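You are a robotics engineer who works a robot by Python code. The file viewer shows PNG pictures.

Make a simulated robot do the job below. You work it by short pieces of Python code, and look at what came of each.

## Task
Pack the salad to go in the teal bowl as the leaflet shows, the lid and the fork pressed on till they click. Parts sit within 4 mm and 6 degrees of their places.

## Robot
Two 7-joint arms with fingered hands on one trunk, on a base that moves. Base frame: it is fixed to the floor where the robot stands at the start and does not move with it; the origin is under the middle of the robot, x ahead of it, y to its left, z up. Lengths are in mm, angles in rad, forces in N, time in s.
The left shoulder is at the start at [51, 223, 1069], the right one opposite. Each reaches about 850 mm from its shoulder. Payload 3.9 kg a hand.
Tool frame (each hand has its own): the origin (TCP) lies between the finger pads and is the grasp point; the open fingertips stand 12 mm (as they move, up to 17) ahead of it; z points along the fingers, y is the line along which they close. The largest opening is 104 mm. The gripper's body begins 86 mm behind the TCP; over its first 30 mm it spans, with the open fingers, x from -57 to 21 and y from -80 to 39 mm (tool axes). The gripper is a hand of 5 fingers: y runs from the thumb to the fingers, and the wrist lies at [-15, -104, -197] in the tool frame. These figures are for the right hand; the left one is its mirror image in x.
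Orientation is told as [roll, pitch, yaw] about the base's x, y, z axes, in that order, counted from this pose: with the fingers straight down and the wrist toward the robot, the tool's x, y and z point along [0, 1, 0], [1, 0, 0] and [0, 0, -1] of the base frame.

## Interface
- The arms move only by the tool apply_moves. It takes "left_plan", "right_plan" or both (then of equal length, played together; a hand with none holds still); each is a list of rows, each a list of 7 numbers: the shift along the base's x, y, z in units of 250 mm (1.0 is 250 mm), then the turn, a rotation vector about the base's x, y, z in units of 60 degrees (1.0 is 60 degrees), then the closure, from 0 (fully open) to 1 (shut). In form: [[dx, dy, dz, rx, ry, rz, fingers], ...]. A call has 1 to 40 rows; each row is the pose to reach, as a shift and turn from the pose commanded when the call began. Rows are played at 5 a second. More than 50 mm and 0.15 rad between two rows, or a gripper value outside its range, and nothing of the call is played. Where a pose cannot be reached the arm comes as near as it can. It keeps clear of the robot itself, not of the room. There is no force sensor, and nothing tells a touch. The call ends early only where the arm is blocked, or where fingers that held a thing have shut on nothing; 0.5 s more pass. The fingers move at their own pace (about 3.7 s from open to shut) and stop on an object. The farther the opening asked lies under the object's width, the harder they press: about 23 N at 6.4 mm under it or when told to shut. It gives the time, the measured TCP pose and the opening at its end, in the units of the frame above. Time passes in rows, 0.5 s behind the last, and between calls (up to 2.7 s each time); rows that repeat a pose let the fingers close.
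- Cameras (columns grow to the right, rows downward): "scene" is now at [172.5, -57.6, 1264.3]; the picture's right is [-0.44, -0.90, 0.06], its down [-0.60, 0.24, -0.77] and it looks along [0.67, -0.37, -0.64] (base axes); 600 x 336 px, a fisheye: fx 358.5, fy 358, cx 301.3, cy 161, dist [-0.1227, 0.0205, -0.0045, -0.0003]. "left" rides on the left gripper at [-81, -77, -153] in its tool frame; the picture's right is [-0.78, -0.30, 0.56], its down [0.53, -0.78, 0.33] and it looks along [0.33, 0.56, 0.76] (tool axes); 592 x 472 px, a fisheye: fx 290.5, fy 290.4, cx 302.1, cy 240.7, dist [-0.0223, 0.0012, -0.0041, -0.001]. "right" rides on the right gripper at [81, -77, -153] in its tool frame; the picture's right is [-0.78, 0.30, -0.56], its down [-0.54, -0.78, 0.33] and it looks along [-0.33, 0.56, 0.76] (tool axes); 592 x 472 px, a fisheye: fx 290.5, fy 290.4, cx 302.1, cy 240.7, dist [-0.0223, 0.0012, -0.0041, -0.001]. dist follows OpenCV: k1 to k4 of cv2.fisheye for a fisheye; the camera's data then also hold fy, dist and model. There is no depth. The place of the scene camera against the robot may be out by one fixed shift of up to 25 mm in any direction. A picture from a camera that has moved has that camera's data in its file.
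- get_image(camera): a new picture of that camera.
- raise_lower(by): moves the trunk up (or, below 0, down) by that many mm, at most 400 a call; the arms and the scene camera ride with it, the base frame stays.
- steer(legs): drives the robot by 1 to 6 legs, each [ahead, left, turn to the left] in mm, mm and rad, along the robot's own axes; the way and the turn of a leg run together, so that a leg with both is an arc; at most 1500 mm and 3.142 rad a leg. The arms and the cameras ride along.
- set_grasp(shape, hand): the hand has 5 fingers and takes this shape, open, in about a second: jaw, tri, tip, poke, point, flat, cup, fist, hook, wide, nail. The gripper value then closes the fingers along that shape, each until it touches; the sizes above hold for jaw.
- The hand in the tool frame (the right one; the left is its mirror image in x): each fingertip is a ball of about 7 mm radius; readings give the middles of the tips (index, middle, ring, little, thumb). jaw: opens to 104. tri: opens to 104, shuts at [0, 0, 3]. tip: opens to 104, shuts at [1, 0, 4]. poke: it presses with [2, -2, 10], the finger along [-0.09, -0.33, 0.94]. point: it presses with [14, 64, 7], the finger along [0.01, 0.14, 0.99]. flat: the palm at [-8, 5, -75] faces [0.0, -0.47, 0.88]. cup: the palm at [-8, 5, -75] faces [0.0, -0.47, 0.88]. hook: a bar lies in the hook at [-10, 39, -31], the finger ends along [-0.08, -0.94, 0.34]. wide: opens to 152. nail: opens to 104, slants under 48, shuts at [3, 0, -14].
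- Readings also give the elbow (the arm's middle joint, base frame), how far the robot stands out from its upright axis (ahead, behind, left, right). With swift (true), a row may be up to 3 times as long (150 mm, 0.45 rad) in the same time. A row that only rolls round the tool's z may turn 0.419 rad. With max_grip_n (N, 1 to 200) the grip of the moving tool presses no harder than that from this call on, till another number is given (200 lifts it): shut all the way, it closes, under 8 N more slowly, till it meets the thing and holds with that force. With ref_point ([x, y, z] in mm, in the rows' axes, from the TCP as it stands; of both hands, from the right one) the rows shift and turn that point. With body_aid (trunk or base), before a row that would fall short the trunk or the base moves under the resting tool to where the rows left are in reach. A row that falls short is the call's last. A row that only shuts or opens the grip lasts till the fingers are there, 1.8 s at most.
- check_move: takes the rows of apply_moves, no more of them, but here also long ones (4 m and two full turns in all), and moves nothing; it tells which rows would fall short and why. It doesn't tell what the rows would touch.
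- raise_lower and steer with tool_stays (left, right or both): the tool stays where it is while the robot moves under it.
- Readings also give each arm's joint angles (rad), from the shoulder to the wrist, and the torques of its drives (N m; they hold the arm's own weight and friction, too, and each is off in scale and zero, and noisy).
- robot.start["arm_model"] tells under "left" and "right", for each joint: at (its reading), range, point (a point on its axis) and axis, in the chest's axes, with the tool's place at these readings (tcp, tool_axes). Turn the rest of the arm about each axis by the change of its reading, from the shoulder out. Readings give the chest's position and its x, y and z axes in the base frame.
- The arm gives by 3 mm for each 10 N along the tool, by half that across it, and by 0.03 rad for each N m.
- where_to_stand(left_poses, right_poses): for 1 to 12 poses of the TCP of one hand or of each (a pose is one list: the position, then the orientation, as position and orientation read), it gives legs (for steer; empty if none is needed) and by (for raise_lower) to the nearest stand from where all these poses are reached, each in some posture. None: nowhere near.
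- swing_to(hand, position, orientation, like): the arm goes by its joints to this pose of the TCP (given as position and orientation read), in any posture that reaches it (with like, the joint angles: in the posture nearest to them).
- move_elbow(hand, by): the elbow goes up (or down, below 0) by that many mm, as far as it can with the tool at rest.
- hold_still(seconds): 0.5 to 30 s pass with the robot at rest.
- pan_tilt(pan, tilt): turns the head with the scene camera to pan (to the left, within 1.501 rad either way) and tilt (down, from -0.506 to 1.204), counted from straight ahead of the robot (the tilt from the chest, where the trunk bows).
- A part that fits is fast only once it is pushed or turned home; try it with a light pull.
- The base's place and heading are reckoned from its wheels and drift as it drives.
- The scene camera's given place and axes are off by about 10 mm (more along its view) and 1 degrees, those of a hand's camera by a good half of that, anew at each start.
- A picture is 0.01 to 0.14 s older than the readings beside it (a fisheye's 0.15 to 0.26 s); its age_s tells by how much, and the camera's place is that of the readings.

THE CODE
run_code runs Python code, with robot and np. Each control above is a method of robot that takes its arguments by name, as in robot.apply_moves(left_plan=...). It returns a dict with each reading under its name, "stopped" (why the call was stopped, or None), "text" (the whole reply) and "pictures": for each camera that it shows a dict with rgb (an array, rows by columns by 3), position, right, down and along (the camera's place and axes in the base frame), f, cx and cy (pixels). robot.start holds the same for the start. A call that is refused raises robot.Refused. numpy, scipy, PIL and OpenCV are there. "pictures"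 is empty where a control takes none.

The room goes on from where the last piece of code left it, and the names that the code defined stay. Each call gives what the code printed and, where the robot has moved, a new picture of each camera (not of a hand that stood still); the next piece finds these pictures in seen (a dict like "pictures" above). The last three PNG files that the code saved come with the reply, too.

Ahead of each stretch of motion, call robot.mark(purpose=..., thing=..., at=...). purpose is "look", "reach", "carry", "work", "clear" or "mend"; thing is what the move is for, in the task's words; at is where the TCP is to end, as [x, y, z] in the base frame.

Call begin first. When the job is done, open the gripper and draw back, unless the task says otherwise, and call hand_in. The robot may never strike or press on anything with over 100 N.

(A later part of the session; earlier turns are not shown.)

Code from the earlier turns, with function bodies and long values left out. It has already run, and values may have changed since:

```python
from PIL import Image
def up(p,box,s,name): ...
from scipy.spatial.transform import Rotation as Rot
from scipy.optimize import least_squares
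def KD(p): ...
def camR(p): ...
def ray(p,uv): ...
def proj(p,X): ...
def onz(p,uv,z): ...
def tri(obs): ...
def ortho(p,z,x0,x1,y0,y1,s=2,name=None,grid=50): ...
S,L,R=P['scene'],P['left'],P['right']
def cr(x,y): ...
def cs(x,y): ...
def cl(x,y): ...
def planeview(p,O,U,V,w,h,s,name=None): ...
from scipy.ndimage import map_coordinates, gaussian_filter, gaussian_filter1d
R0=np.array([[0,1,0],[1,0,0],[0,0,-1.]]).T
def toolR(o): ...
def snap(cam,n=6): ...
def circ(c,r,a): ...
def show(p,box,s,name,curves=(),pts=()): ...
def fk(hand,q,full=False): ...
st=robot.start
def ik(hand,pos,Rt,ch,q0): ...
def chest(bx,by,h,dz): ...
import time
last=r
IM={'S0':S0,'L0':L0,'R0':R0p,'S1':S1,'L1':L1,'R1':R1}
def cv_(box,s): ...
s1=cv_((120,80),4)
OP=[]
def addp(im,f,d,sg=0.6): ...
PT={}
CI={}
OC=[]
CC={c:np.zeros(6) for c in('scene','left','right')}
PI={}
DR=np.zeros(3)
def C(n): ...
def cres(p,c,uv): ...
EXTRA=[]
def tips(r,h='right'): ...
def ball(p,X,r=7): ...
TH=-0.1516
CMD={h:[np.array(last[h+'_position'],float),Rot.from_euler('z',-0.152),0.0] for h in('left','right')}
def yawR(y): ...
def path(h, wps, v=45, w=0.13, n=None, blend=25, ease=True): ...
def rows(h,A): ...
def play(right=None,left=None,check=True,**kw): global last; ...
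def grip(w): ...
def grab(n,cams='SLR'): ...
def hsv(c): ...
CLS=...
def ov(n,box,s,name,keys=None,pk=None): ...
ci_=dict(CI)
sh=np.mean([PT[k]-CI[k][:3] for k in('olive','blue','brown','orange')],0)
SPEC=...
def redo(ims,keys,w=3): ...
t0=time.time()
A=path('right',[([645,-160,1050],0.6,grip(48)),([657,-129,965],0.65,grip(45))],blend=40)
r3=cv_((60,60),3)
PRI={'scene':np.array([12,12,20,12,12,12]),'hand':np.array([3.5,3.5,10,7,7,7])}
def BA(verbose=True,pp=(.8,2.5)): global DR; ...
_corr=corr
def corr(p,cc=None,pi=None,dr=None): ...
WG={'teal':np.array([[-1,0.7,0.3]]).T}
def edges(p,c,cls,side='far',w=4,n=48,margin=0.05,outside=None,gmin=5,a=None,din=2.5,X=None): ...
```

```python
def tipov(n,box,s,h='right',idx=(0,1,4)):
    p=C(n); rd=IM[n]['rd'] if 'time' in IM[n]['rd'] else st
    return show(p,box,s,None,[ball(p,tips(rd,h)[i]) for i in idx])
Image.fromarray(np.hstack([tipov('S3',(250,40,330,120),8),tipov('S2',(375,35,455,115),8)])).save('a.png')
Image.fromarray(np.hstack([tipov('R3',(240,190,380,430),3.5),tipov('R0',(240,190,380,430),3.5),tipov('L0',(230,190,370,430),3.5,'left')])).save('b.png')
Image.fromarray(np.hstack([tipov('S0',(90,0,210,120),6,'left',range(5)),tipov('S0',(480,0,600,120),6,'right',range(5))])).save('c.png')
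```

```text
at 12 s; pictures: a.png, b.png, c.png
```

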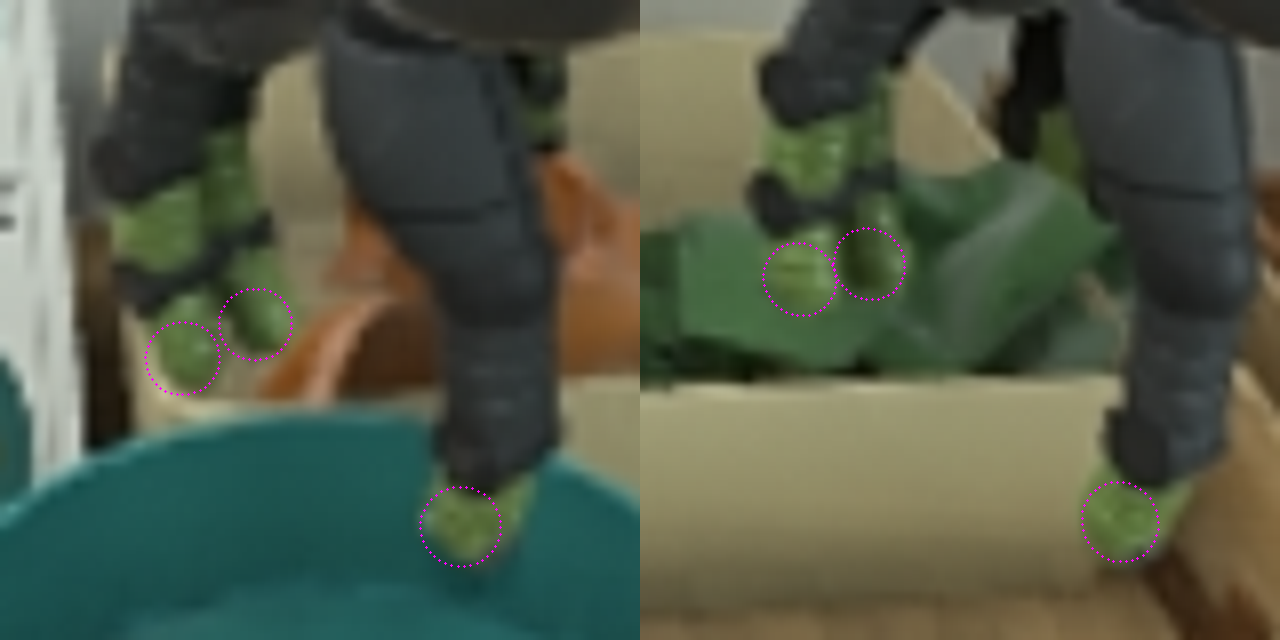

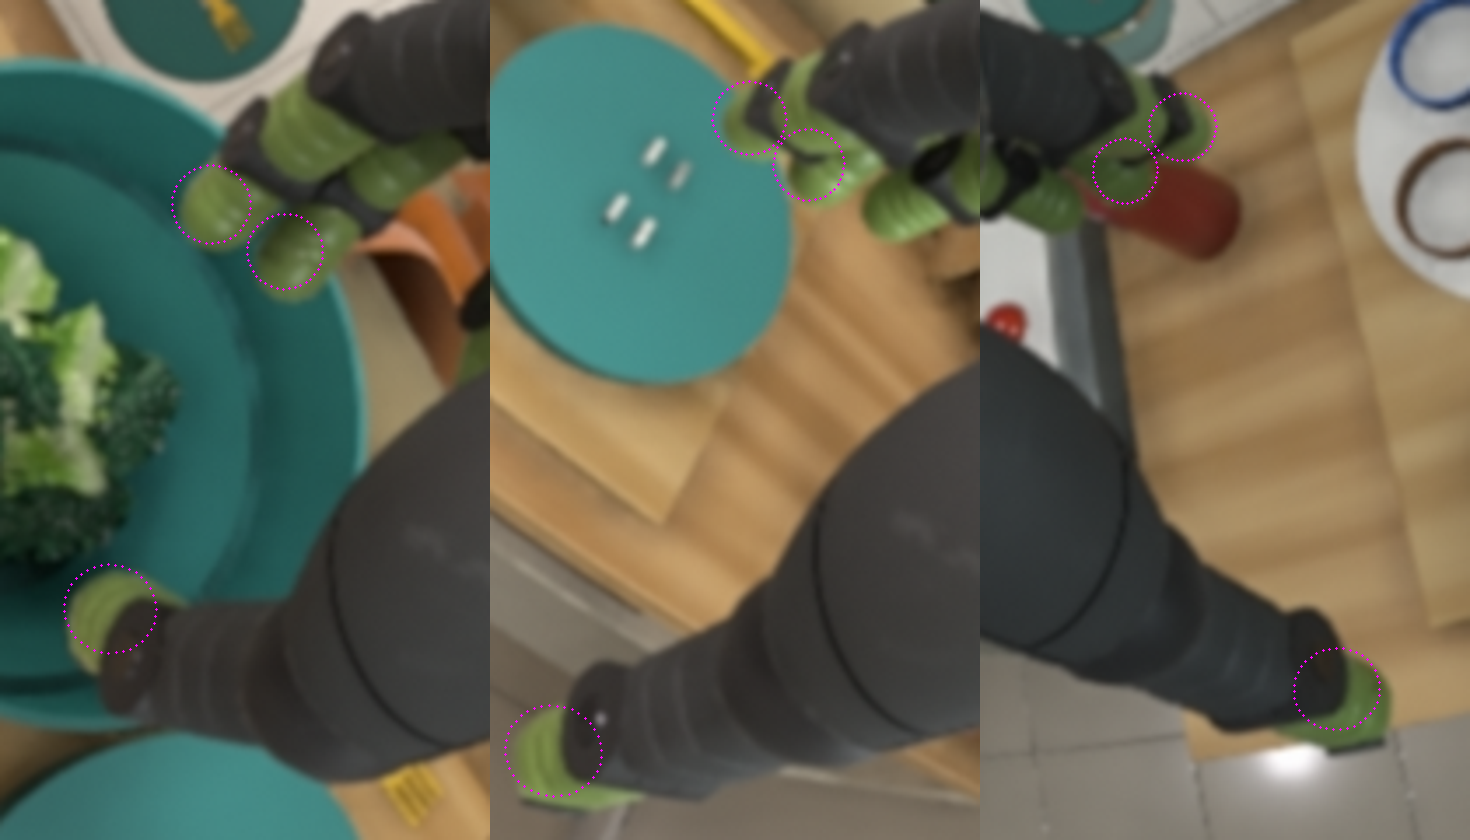

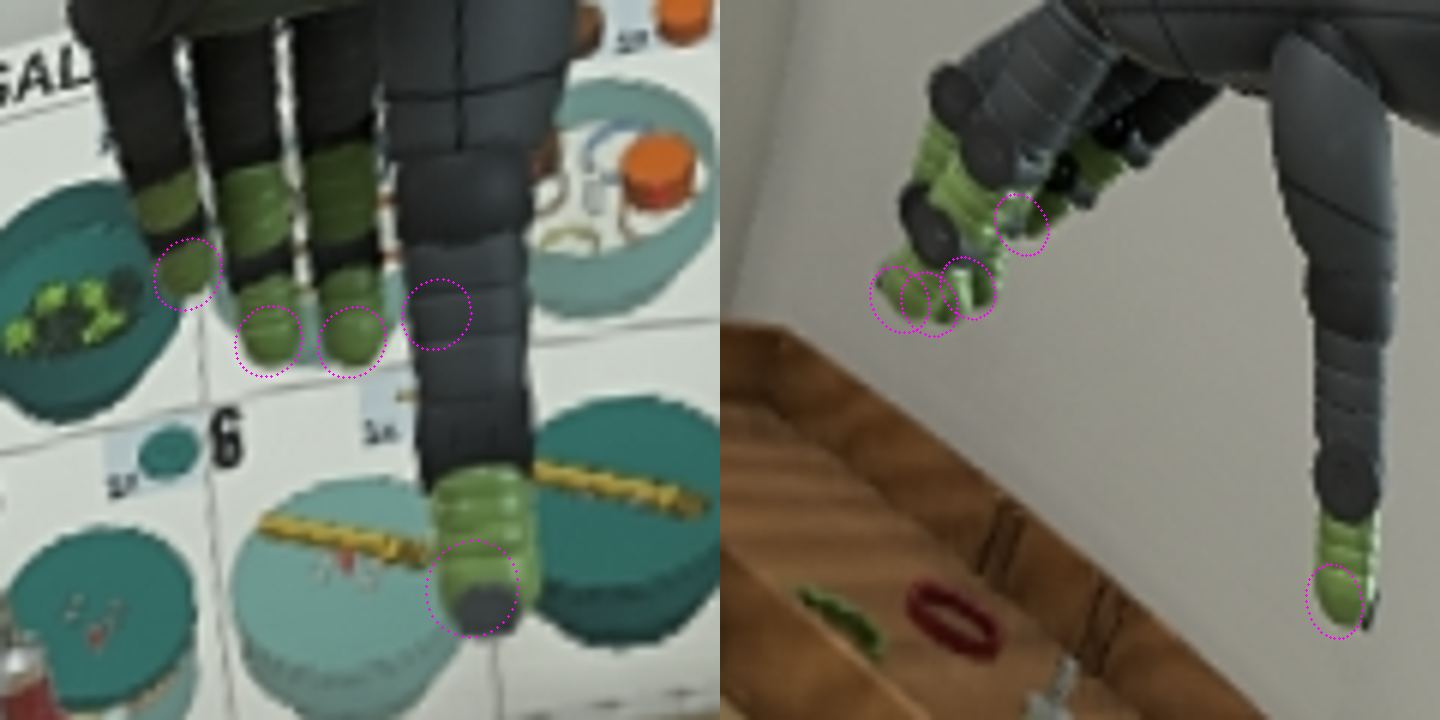

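```python
FIX={}
def addtip(n,f,h,d):
    rd=IM[n]['rd'] if 'time' in IM[n]['rd'] else st
    for i,uv in d.items():
        k='_%s%s%d'%(n,h[0],i); FIX[k]=tips(rd,h)[i]; PT[k]=FIX[k].copy(); OP.append((n,k,f(*uv),0.6))
addtip('S3',cv_((250,40),8),'right',{0:(185,352),1:(262,319),4:(465,522)})
addtip('S2',cv_((375,35),8),'right',{0:(165,275),1:(228,260),4:(482,519)})
addtip('R3',cv_((240,190),3.5),'right',{0:(214,211),1:(291,261),4:(113,617)})
addtip('R0',cv_((240,190),3.5),'right',{1:(322,172),4:(68,755)})
addtip('L0',cv_((230,190),3.5),'left',{0:(200,128),1:(144,172),4:(366,697)})
addtip('S0',cv_((90,0),6),'left',{2:(271,336),1:(351,337),4:(484,590)})
EXTRA.append(lambda cc,pt,ci:np.concatenate([(pt[k]-FIX[k])/1.5 for k in FIX]))
BA(False)
def rep():
    for c in CC: print(c,CC[c])
    for k in PT:
        if k[0]!='_' and k not in CI: print(k,PT[k])
    for k in CI: print(k,CI[k])
rep()
def ringfit(p,c0,z,r0,s=3):
    # darkest ring (in the blue or red channel) round c0 on the plane z
    im=gaussian_filter(np.asarray(p['rgb'],float).min(2),0.7); a=np.linspace(0,2*np.pi,72,endpoint=False)
    from scipy.optimize import minimize
    def f(x):
        u=proj(p,circ([x[0],x[1],z],x[2],a)); return map_coordinates(im,[u[:,1],u[:,0]],order=1).mean()
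    best=min((f([c0[0]+dx,c0[1]+dy,r0]),dx,dy) for dx in range(-6,7,2) for dy in range(-6,7,2))
    x0=np.array([c0[0]+best[1],c0[1]+best[2],r0])
    return minimize(f,x0,method='Nelder-Mead',options=dict(initial_simplex=np.vstack([x0,x0+np.eye(3)]))).x
r3=cv_((0,60),3); zr=CI['tray'][2]+5
RG={}
for k,uv,r0 in(('brown',(381,267),25),('blue',(532,258),27),('orange',(560,393),29),('olive',(396,412),21)):
    c0=onz(C('R3'),r3(*uv),zr)
    xs=np.array([ringfit(C(n),c0,zr,r0) for n in('R3','L0','L2','S2','R0')]); d=xs[:,:2]-CI['tray'][:2]; RG[k]=xs.mean(0)
    print(k,np.hypot(*d.T),np.degrees(np.arctan2(d[:,1],d[:,0])-TH),xs[:,2])
ortho(C('R3'),CI['bowlB'][2]+3,520,730,-440,-230,5,'a.png',10)
ortho(C('L1'),CI['bowl'][2],520,730,-440,-230,5,'b.png',10)
# way back for the right arm
ch=(np.array(last['chest position']),np.array(last['chest axes']).T); qn=np.array(last['right_joint angles'])
def sim(hand,q0,q1,ch):
    for t in np.linspace(0,1,9):
        p,Rt,pts=fk(hand,q0+(q1-q0)*t,True); print(round(t,2),ch[0]+ch[1]@p,Rot.from_matrix(ch[1]@Rt@R0.T).as_euler('xyz'),'elbow',ch[0]+ch[1]@pts[3])
for tgt in([400,-600,1130],[430,-520,1130]):
    q1,e,m=ik('right',tgt,toolR([0,0,0.2]),ch,[1.0,1.0,0,1.8,1.5,-1,0.5]); print(q1,e,m); sim('right',qn,q1,ch)
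```

```text
scene [ 2.34 -4.5  -8.35 -6.23  9.96  6.18  1.74 -0.49 -0.03]
left [ 0.2  -2.44  6.72  0.25 -0.87 -5.48 -0.62  0.21  1.07]
right [ 2.11 -1.41 25.78  4.94  4.6  -4.92 -2.39  0.37 -0.01]
bFL [472.93   7.33 872.15]
bFR [ 378.76 -619.8   872.28]
c3 [ 506.27 -526.21  893.77]
c4 [ 502.9  -545.1   893.99]
c1 [ 549.81 -533.04  893.56]
knob [ 656.38 -129.33  912.11]
c2 [ 546.53 -551.59  894.42]
bBR [ 679.57 -666.62  872.33]
fend [ 676.61 -467.38  883.42]
bowl [ 625.41 -336.54  980.01   93.67]
bowlB [ 625.39 -336.55  925.51   93.51]
lid [ 526.55 -538.78  887.94   98.36]
lidB [ 526.61 -538.81  875.8    98.25]
tray [ 656.37 -129.23  879.23   88.87]
olive [498.66 -85.42 908.22  19.94]
blue [ 495.96 -150.51  905.95   25.43]
brown [ 478.58 -218.28  907.66   24.32]
orange [ 465.89 -355.33  907.94   27.76]
brown [52.07 52.62 53.5  52.89 52.1 ] [120.83 120.58 120.28 121.28 121.28] [25.49 25.63 25.48 25.54 25.06]
blue [52.62 52.3  52.31 51.73 50.99] [29.6  29.99 30.82 30.09 29.27] [27.46 27.36 27.47 27.36 27.55]
orange [53.18 52.66 52.45 52.62 53.22] [-60.58 -60.72 -60.08 -60.76 -61.32] [29.82 29.74 29.56 29.68 29.53]
olive [53.46 53.38 53.06 54.18 54.26] [-148.81 -150.15 -151.44 -150.05 -149.17] [21.55 21.35 21.13 21.41 21.25]
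[ 1.44  1.52 -0.96  2.06  1.65 -1.34  0.22] 0.0029407292335994063 0.45368750318119533
0.0 [ 580.58 -325.84 1080.71] [-0.    0.    0.38] elbow [ 294.03 -608.12 1299.12]
0.12 [ 575.6  -457.16 1136.33] [-0.23 -0.01  0.21] elbow [ 227.03 -635.32 1358.8 ]
0.25 [ 535.   -574.37 1188.47] [-0.34 -0.05  0.03] elbow [ 148.41 -657.96 1386.85]
0.38 [ 473.34 -661.85 1214.44] [-0.34 -0.07 -0.14] elbow [  72.94 -677.08 1382.23]
0.5 [ 415.3  -711.54 1207.85] [-0.27 -0.07 -0.24] elbow [  14.3  -693.63 1350.62]
0.62 [ 380.47 -722.66 1179.77] [-0.15 -0.04 -0.25] elbow [ -17.94 -708.11 1303.31]
0.75 [ 373.57 -700.53 1149.26] [-0.05 -0.02 -0.17] elbow [ -20.59 -720.36 1254.56]
0.88 [ 385.09 -655.2  1131.28] [ 0.01 -0.01 -0.01] elbow [   2.53 -729.52 1218.34]
1.0 [ 399.99 -599.99 1129.99] [ 0.  -0.   0.2] elbow [  41.61 -734.17 1204.94]
[ 1.56  1.29 -1.06  2.14  1.51 -1.41  0.51] 0.004735732233785469 0.37351453637896936
0.0 [ 580.58 -325.84 1080.71] [-0.    0.    0.38] elbow [ 294.03 -608.12 1299.12]
0.12 [ 573.42 -470.25 1138.92] [-0.22 -0.03  0.16] elbow [ 219.48 -641.53 1357.68]
0.25 [ 526.   -592.98 1187.32] [-0.3  -0.08 -0.06] elbow [ 134.79 -668.7  1378.24]
0.38 [ 461.73 -675.69 1201.43] [-0.25 -0.1  -0.25] elbow [  59.23 -690.73 1361.28]
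0.5 [ 411.71 -710.57 1181.33] [-0.14 -0.08 -0.35] elbow [   9.43 -708.57 1316.72]
0.62 [ 393.5  -699.57 1147.41] [-0.01 -0.04 -0.33] elbow [  -5.12 -722.43 1261.42]
0.75 [ 402.54 -652.78 1122.95] [ 0.08 -0.01 -0.21] elbow [  15.34 -731.59 1214.64]
0.88 [ 420.3  -586.39 1118.65] [ 0.09 -0.01 -0.02] elbow [  60.89 -734.49 1192.68]
1.0 [ 429.99 -520.   1129.99] [ 0.  -0.   0.2] elbow [ 114.88 -729.16 1204.45]
at 12 s; pictures: a.png, b.png
```

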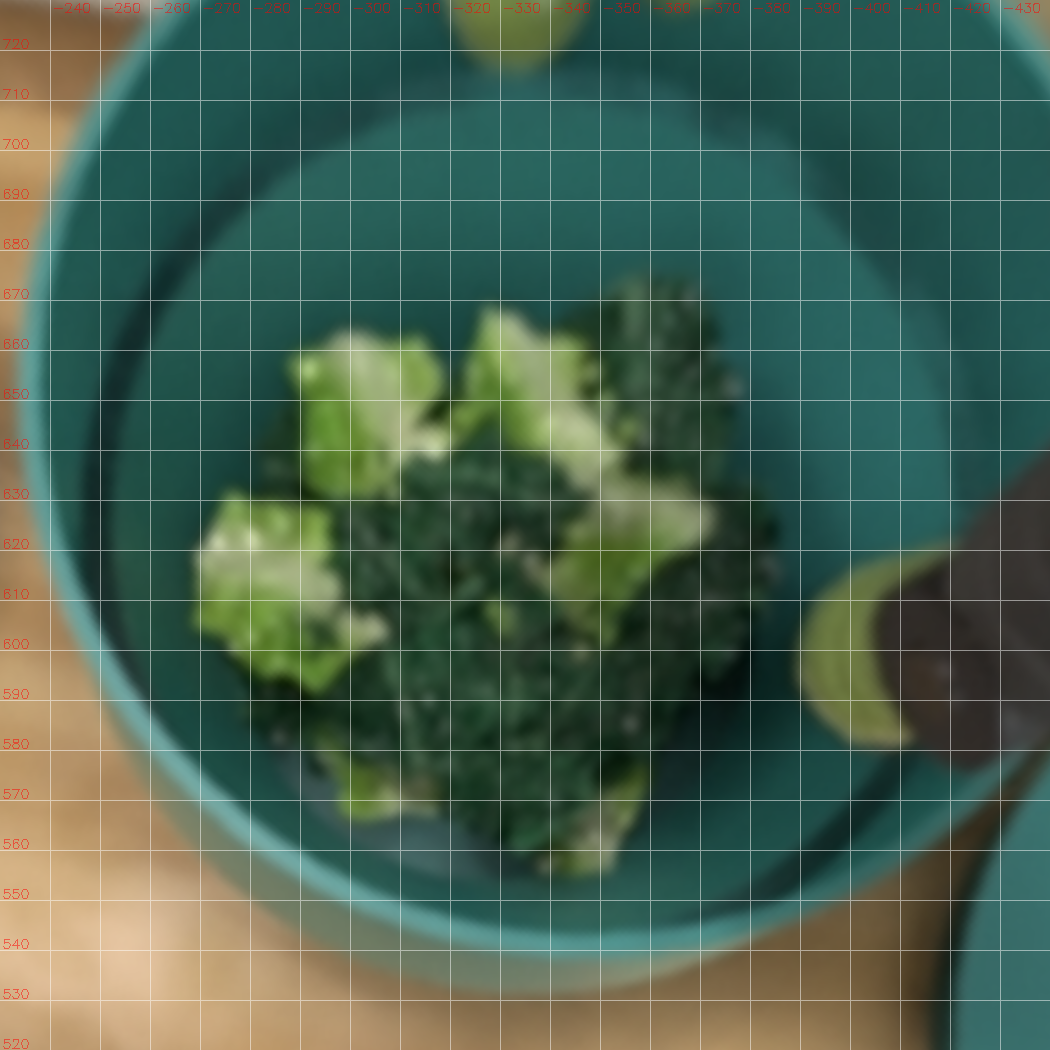

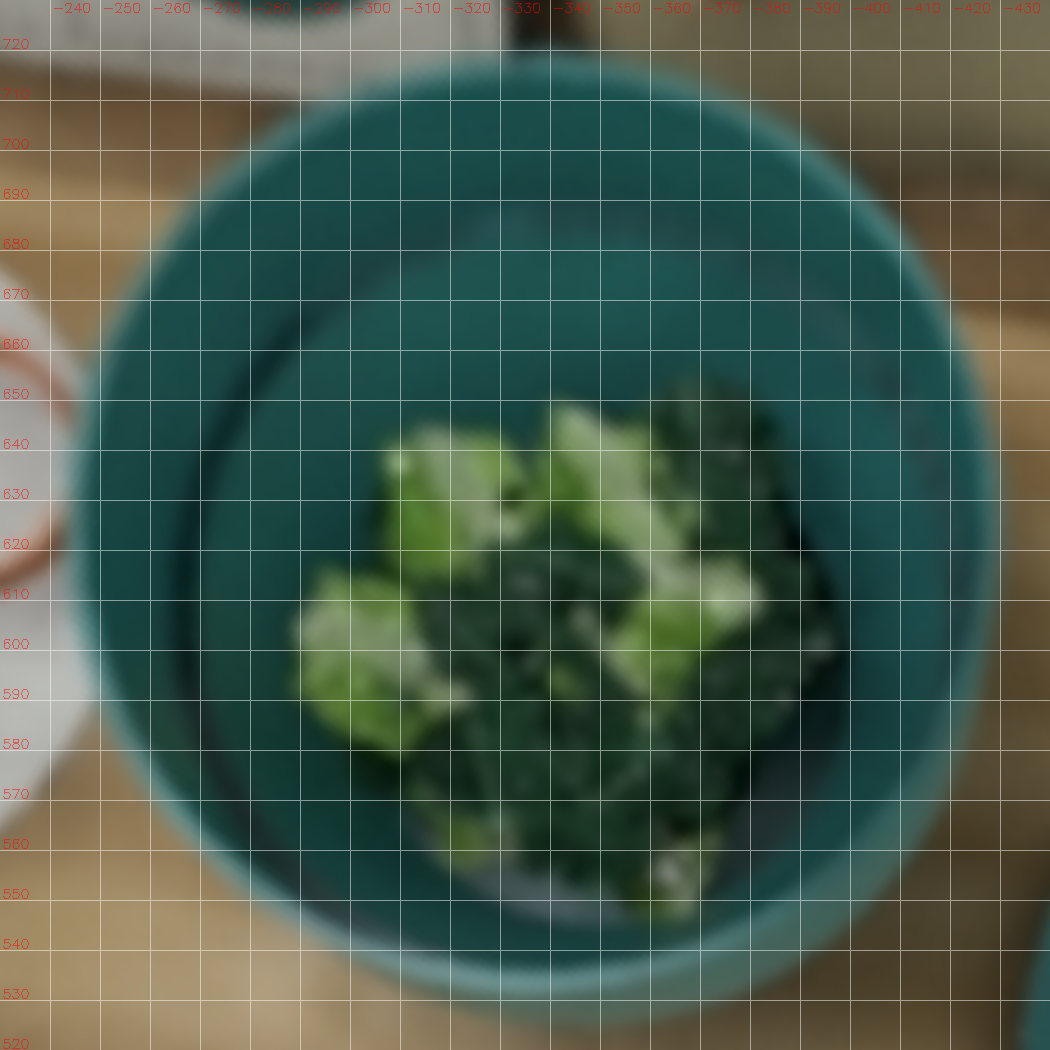

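```python
tgt=[410,-570,1130]
q1,e,m=ik('right',tgt,toolR([0,0,0.2]),ch,[1.4,1.4,-0.9,2.0,1.5,-1.3,0.3]); print(q1)
robot.mark(purpose='mend',thing='right arm posture, clear of the teal bowl',at=tgt)
try:
    last=robot.swing_to(hand='right',position=tgt,orientation=[0,0,0.2],like=[float(v) for v in q1]); print(last['text'])
    CMD['right']=[np.array(tgt,float),yawR(0.2),grip(last['right_gripper_width'])]
except robot.Refused as e: print(e)
kn=CI['tray'][:2]; bc=CI['bowl'][:2]
A=path('left',[([620,-110,1030],-0.55,grip(50)),([*kn,955],-0.5,grip(45)),([*kn,905],-0.5,None),([*kn,1030],-0.5,None),([*bc,1030],-1.024,None),([*bc,955],None,None)],blend=0)
print(len(A)); play(left=A,check='only')
for p,y in(([*kn,905],-0.5),([*bc,1030],-1.024),([*bc,955],-1.024),([677,-344,1030],-1.5),([573,-328,1030],-1.5),([496,-150,900],-1.2),([498,-85,900],-1.2)): print(ik('left',p,toolR([0,0,y]),ch,last['left_joint angles']))
```

```text
[ 1.6   1.45 -1.11  2.1   1.61 -1.35  0.33]
time: 18.6
left_position: [448.6, 131.8, 1129.6]
left_orientation: [0.001, -0.003, -0.999]
left_gripper_width: 103.6
left_shape: jaw
left_fingertips: [[-6.5, 57.1, 1.9], [11.1, 58.3, 4.0], [28.0, 59.3, -0.2], [42.6, 57.5, -19.2], [0.7, -58.5, 1.7]]
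left_joint angles: [1.607, 1.67, -1.14, 2.028, 2.046, -1.374, -0.422]
left_joint torques: [5.26, -0.27, 6.52, -1.04, 0.24, 0.61, 0.13]
left_elbow: [157.1, 354.8, 1208.3]
right_position: [409.4, -569.5, 1129.8]
right_orientation: [-0.002, 0.001, 0.198]
right_gripper_width: 58.1
right_shape: tri
right_fingertips: [[8.7, 35.9, 3.9], [-8.8, 36.6, 3.8], [-24.7, -7.4, -55.5], [-36.2, -8.2, -61.6], [0.3, -37.1, 3.6]]
right_joint angles: [1.489, 1.429, -0.993, 2.11, 1.587, -1.379, 0.353]
right_joint torques: [8.07, 1.0, 5.23, -1.65, -0.41, 0.85, 0.21]
right_elbow: [69.4, -739.3, 1202.8]
trunk travel left (down, up): [-311.0, 80.0]
robot x, y, heading: [76.6, -191.6, -0.155]
stands out: [461.0, 360.0, 614.0, 615.0]
chest position: [49.8, -183.7, 1199.1]
chest axes: [[0.9883, -0.151, -0.0229], [0.1511, 0.9885, -0.0002], [0.0226, -0.0033, 0.9997]]
head pan, tilt: [-0.127, 0.798]
22
every row is in reach
left fingertips at the last pose, as now bent (base frame): [[650.0, -387.0, 953.0], [665.0, -379.0, 952.0], [680.0, -371.0, 956.0], [691.0, -360.0, 975.0], [594.0, -284.0, 954.0]]
(array([ 1.18,  0.67, -1.26,  1.6 ,  0.9 , -1.07,  0.6 ]), np.float64(0.003505181914326056), np.float64(0.9179249571836481))
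(array([ 1.53,  0.19, -1.37,  1.24,  1.35, -1.1 ,  0.17]), np.float64(0.006288609355210102), np.float64(0.5960923585137297))
(array([ 1.37,  0.19, -1.33,  1.23,  1.2 , -1.04,  0.15]), np.float64(0.0009684718497221268), np.float64(0.5907040638160908))
(array([ 1.56, -0.12, -1.16,  0.41,  1.66, -1.28, -0.89]), np.float64(0.024392558773888597), np.float64(0.28190058741795737))
(array([ 1.49,  0.24, -1.29,  1.3 ,  1.6 , -1.17, -0.34]), np.float64(0.0011903652834704946), np.float64(0.640455021020607))
(array([ 1.04,  0.84, -1.22,  2.01,  1.18, -1.01,  0.05]), np.float64(0.001109578870116571), np.float64(0.5006298483428244))
(array([ 0.94,  1.02, -1.11,  2.04,  1.31, -0.98, -0.14]), np.float64(0.004215922030624873), np.float64(0.47406383700998234))
at 19 s; pictures: scene, right
```

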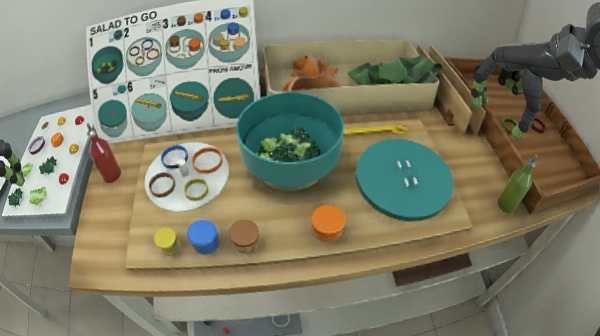

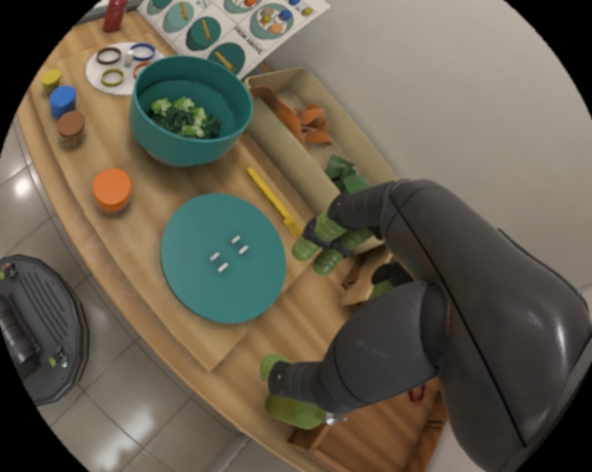

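```python
grab(4,'R')
def go(right=None,left=None,**kw):
    pl={}
    if right is not None: pl['right_plan']=[[float(v) for v in x] for x in rows('right',right)]
    if left is not None: pl['left_plan']=[[float(v) for v in x] for x in rows('left',left)]
    t=robot.check_move(**pl)['text']
    if not t.startswith('every row is in reach'): raise RuntimeError('not played: '+t)
    r=play(right,left,**kw)
    for l in r['text'].split('\n'):
        if ':' not in l or 'reach' in l or 'block' in l or 'stop' in l: print('!!',l)
    return r
robot.mark(purpose='reach',thing='tray',at=[656,-129,904])
robot.set_grasp(shape='tri',hand='left')
go(left=path('left',[([635,-115,1010],-0.53,grip(46)),([*kn,945],-0.5,grip(40))],blend=40))
grab(5,'SL')
ov('L5',(150,60,592,472),3,'a.png');
```

```text
left t 22.8 cmd [ 656.37 -129.23  945.  ] [0.0, 0.0, -0.5] err [1.63 3.13 2.3 ] ori [-0.001, -0.001, -0.501] w 39.0 stopped None
   q [1.377, 0.723, -1.429, 1.635, 1.033, -1.037, 0.654] tq [16.37, 1.07, 7.88, 1.24, -0.45, 0.58, 0.05]
   tips [[-8.7, 26.3, 4.0], [9.2, 27.0, 3.5], [24.7, -6.7, -55.2], [35.9, -8.6, -61.1], [-0.4, -27.8, 3.2]]
at 23 s; pictures: scene, left, a.png
```

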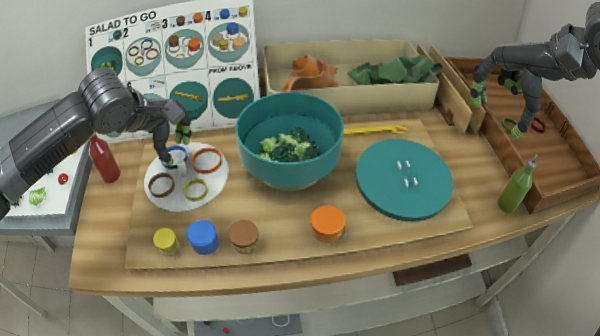

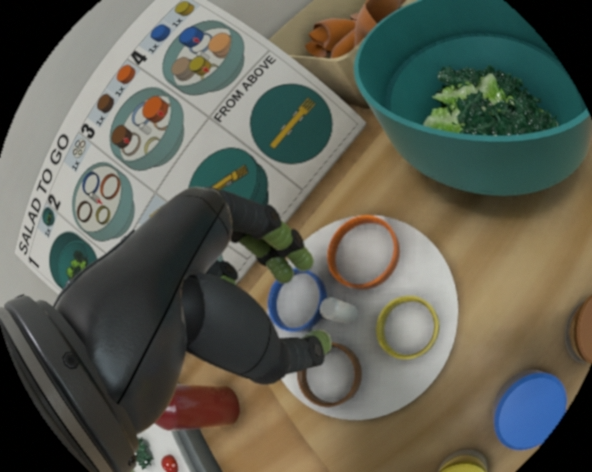

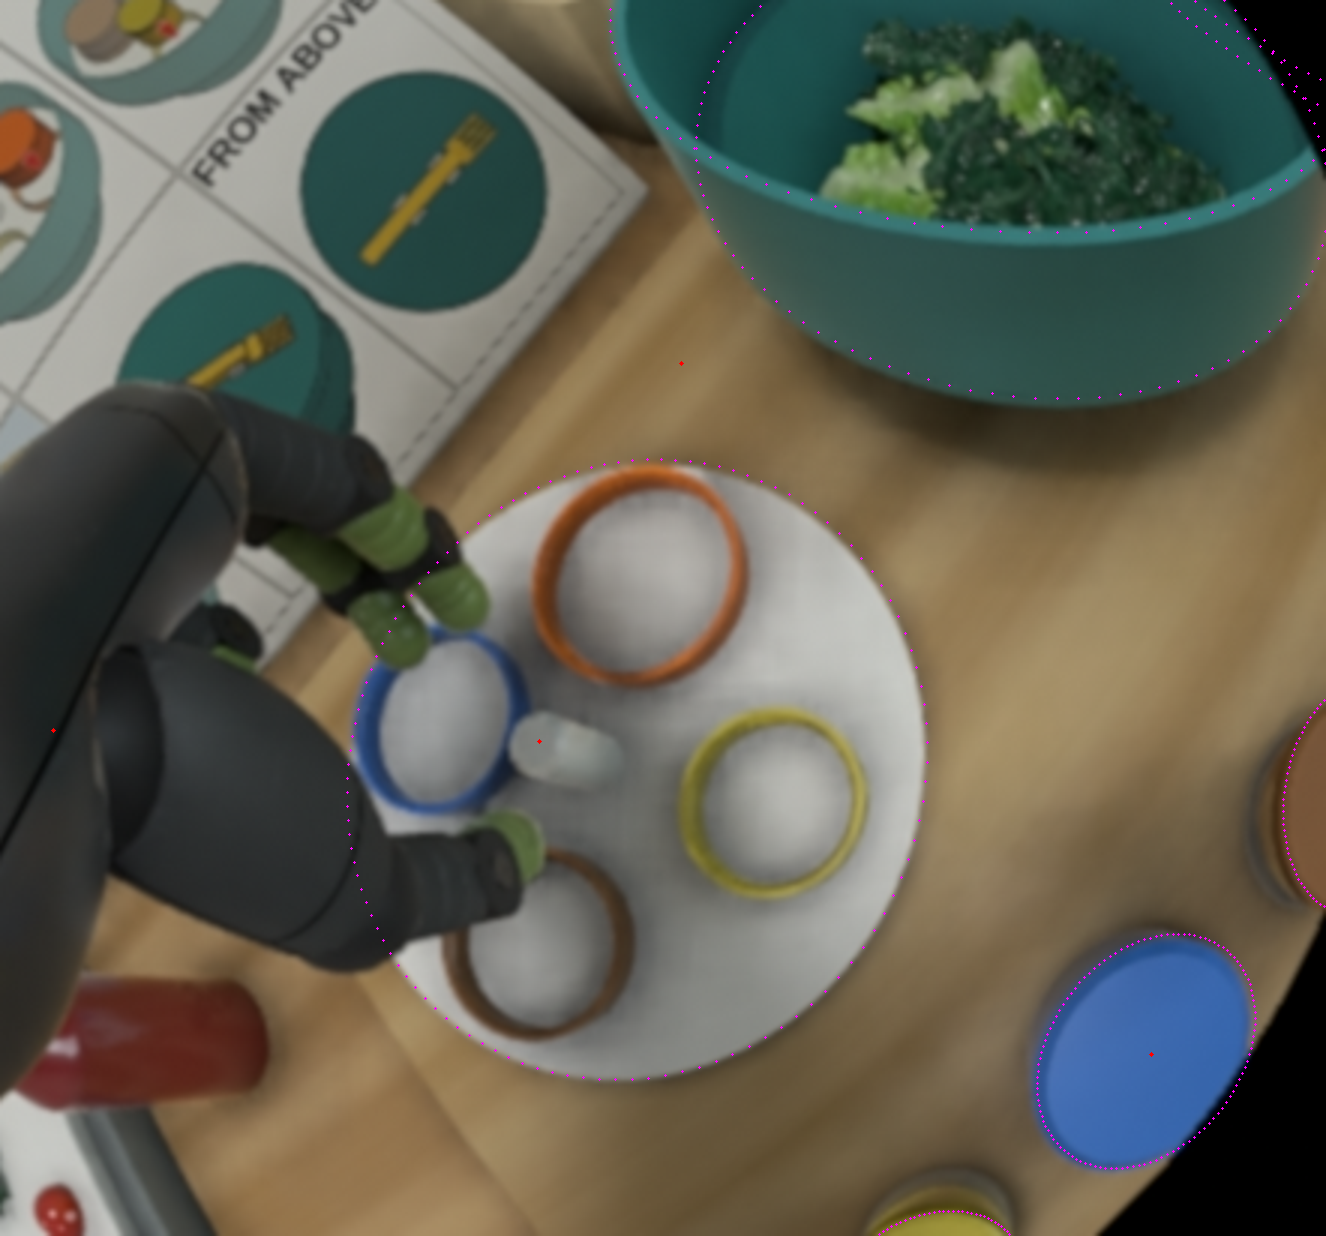

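```python
def mount(p,rd,h):
    Rt=toolR(rd[h+'_orientation']); return Rt.T@(p['position']-np.array(rd[h+'_position'])),Rt.T@camR(p)
for n in('L2','L5'): print(mount(IM[n],IM[n]['rd'],'left')[0], mount(IM[n],IM[n]['rd'],'left')[1].ravel()*100)
print(mount(last['pictures']['left'],last,'left')[0],mount(L,st,'left')[0],mount(R,st,'right')[0])
MT={'left':mount(L,st,'left'),'right':mount(R,st,'right')}
def tcp_of(p):
    o,M=MT[p['cam']]; Rt=camR(p)@M.T; return p['position']-Rt@o,Rt
print(tcp_of(IM['L5'])[0],last['left_position'])
l5=cv_((150,60),3)
addp('L5',l5,dict(knob=(537,746)))
addtip('L5',l5,'left',{0:(460,602),1:(400,637),4:(514,843)})
redo(['L5','R4','S5'],SPEC,4); BA(False); redo(['L5','R4','S5'],SPEC,2); BA(False); rep(); print(PI['L5'])
ov('L5',(150,60,592,472),3,'a.png');
```

```text
[ -81.13  -78.63 -153.22] [-77.59  53.58  33.31 -29.72 -77.61  55.62  55.65  33.26  76.14]
[ -82.51  -76.97 -151.39] [-77.57  53.52  33.45 -29.69 -77.71  55.49  55.7   33.11  76.17]
Traceback (most recent call last):
  File "code22", line 5, in <module>
    print(mount(last['pictures']['left'],last,'left')[0],mount(L,st,'left')[0],mount(R,st,'right')[0])
                ~~~~~~~~~~~~~~~~^^^^^^^^
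KeyError: 'left'
at 23 s; pictures: none, as the robot has not moved
```

```python
print(mount(L,st,'left')[0],mount(R,st,'right')[0],list(last['pictures']))
MT={'left':mount(L,st,'left'),'right':mount(R,st,'right')}
def tcp_of(p):
    o,M=MT[p['cam']]; Rt=camR(p)@M.T; return p['position']-Rt@o,Rt
print(tcp_of(IM['L5'])[0],last['left_position'],seen['left']['position']-IM['L5']['position'])
def grab(n,cams='SLR'):
    rd={k:v for k,v in last.items() if k!='pictures'}
    for c in cams:
        p=snap({'S':'scene','L':'left','R':'right'}[c]); p['rd']=rd; IM[c+str(n)]=p
        if c!='S':
            h=p['cam']; t,Rt=tcp_of(p); rd[h+'_position']=t; rd[h+'_orientation']=Rot.from_matrix(Rt@R0.T).as_euler('xyz')
            print(c+str(n),'tcp',t,'err',t-CMD[h][0],np.round(rd[h+'_orientation'],4).tolist())
grab(5,'SL')
l5=cv_((150,60),3)
addp('L5',l5,dict(knob=(537,746)))
addtip('L5',l5,'left',{0:(460,602),1:(400,637),4:(514,843)})
redo(['L5','R4','S5'],SPEC,4); BA(False); redo(['L5','R4','S5'],SPEC,2); BA(False); rep(); print(PI['L5'])
ov('L5',(150,60,592,472),3,'a.png');
```

```text
[ -80.3   -76.15 -152.28] [  80.    -76.   -152.19] []
[ 656.24 -127.5   946.46] [658.0, -126.1, 947.3] [0. 0. 0.]
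L5 tcp [ 656.24 -127.5   946.46] err [-0.13  1.72  1.46] [0.0007, 0.0002, -0.5025]
scene [ 3.08 -4.63 -8.97 -6.8   8.32  5.14  2.2  -0.58 -0.1 ]
left [ 0.22 -2.78  5.52 -0.04 -0.64 -6.99  0.23  0.38  0.76]
right [ 2.1  -1.19 25.59  5.72  4.88 -5.54 -2.49  0.51 -0.03]
bFL [472.26   7.7  871.82]
bFR [ 379.04 -620.07  871.93]
c3 [ 506.54 -526.29  893.34]
c4 [ 503.19 -545.21  893.55]
c1 [ 550.11 -533.07  893.13]
knob [ 656.23 -128.69  911.9 ]
c2 [ 546.86 -551.64  893.98]
bBR [ 680.2  -666.56  871.97]
fend [ 677.03 -467.19  882.91]
bowl [ 625.53 -336.29  979.59   93.79]
bowlB [ 625.51 -336.29  925.15   93.62]
lid [ 526.92 -538.87  887.3    98.5 ]
lidB [ 526.99 -538.91  875.41   98.36]
tray [ 656.2  -128.7   878.68   88.96]
olive [498.14 -85.14 908.04  19.95]
blue [ 495.51 -150.32  905.7    25.53]
brown [ 478.26 -218.17  907.59   24.31]
orange [ 465.77 -355.3   907.82   27.74]
[-0.05 -0.35  0.75 -1.08 -0.63  0.95]
at 23 s; pictures: a.png
```

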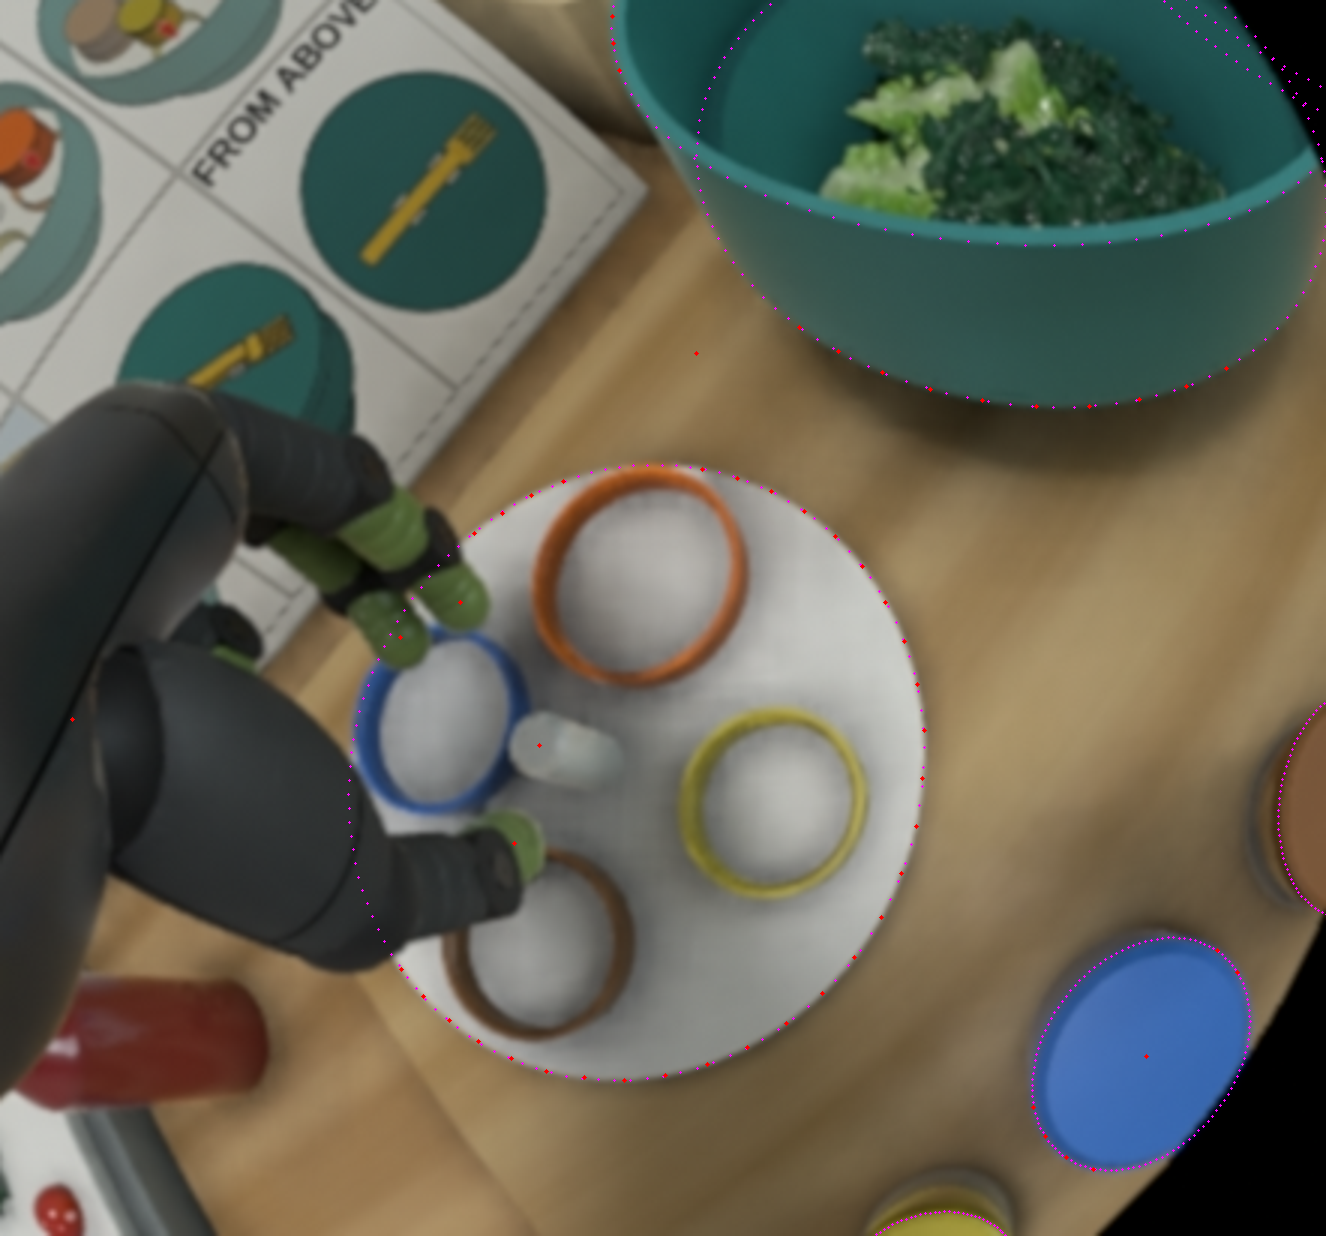

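```python
CMD['left'][0]=CMD['left'][0]+[0,1.6,0.7]
kn=CI['tray'][:2]; Rt=toolR([0,0,-0.5]); g=np.r_[kn,904]-1.1*Rt[:,1]
robot.mark(purpose='reach',thing='tray',at=g.tolist())
A=path('left',[(g,None,grip(28))],n=4); B=A[-1:].copy(); B[:,6]=1
go(left=np.vstack([A,B]),max_grip_n=12)
grab(6,'SL')
ov('L6',(200,160,520,472),4,'a.png',['tray'],['knob']);
```

```text
left t 25.7 cmd [ 655.23 -128.17  904.  ] [0.0, 0.0, -0.5] err [-0.73  1.37  1.5 ] ori [-0.001, -0.001, -0.501] w 10.0 stopped None
   q [1.3, 0.712, -1.445, 1.613, 0.96, -0.97, 0.675] tq [16.66, 1.77, 7.47, 1.41, -0.49, 0.43, 0.11]
   tips [[-8.5, 11.9, 3.9], [9.1, 12.0, 4.1], [24.9, -7.2, -60.7], [35.6, -8.0, -66.8], [0.1, -11.0, 2.5]]
L6 tcp [ 653.65 -126.53  905.02] err [-1.58  1.64  1.02] [-0.0015, -0.0017, -0.5035]
at 26 s; pictures: scene, left, a.png
```

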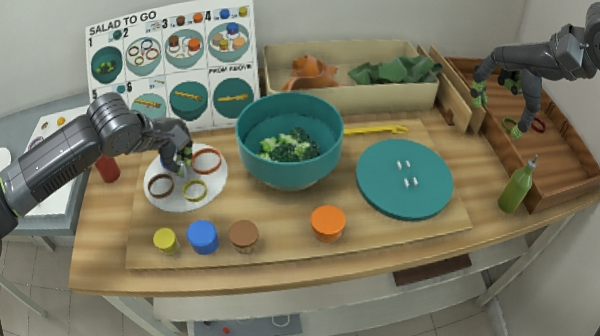

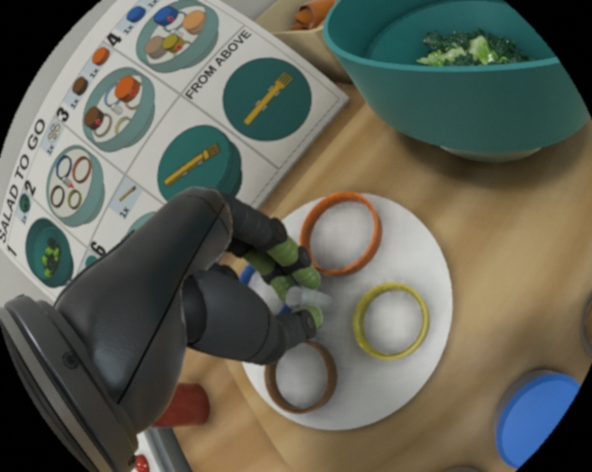

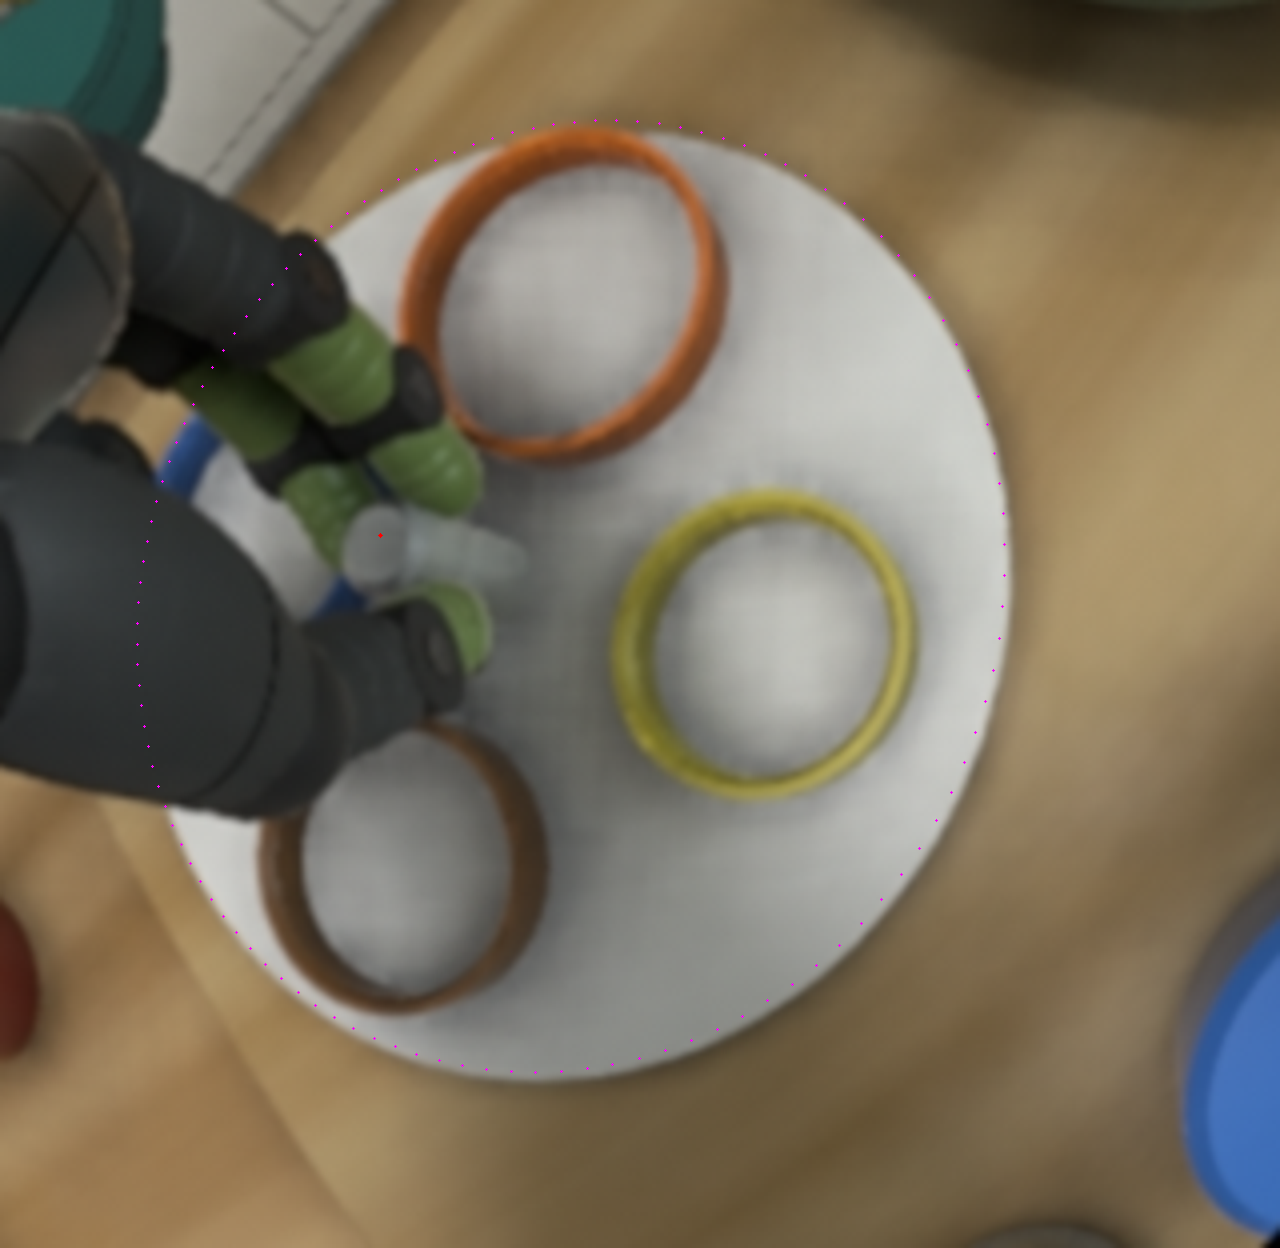

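```python
bc=CI['bowl'][:2]
robot.mark(purpose='carry',thing='tray',at=[*bc,958])
go(left=path('left',[([g[0],g[1],1045],None,None),([*bc,1035],-1.024,None)],v=32,w=0.09,blend=25))
grab(7,'SLR')
ov('L7',(170,130,520,472),3.5,'a.png',['bowl','bowlB'],[]); ov('S7',(200,40,400,210),6,'b.png',['bowl','bowlB'],[]); ov('R7',(100,0,320,200),5,'c.png',['bowl','bowlB'],[]);
```

```text
left t 28.7 cmd [ 625.53 -336.29 1035.  ] [0.0, 0.0, -1.024] err [-1.03  1.89  0.5 ] ori [-0.005, 0.002, -1.025] w 8.4 stopped None
   q [1.524, 0.22, -1.34, 1.265, 1.339, -1.115, 0.168] tq [19.3, -0.24, 7.55, 0.81, -0.25, 0.8, 0.21]
   tips [[-8.5, 11.9, 3.9], [8.2, 12.2, 4.2], [25.2, -3.7, -65.5], [37.5, -5.9, -70.2], [0.1, -11.0, 2.5]]
L7 tcp [ 624.12 -334.51 1035.45] err [-1.4   1.78  0.45] [-0.0019, 0.0014, -1.0281]
R7 tcp [ 410.6  -570.29 1129.65] err [ 0.6  -0.29 -0.35] [-0.0014, 0.0049, 0.1953]
at 29 s; pictures: scene, left, a.png, b.png, c.png
```

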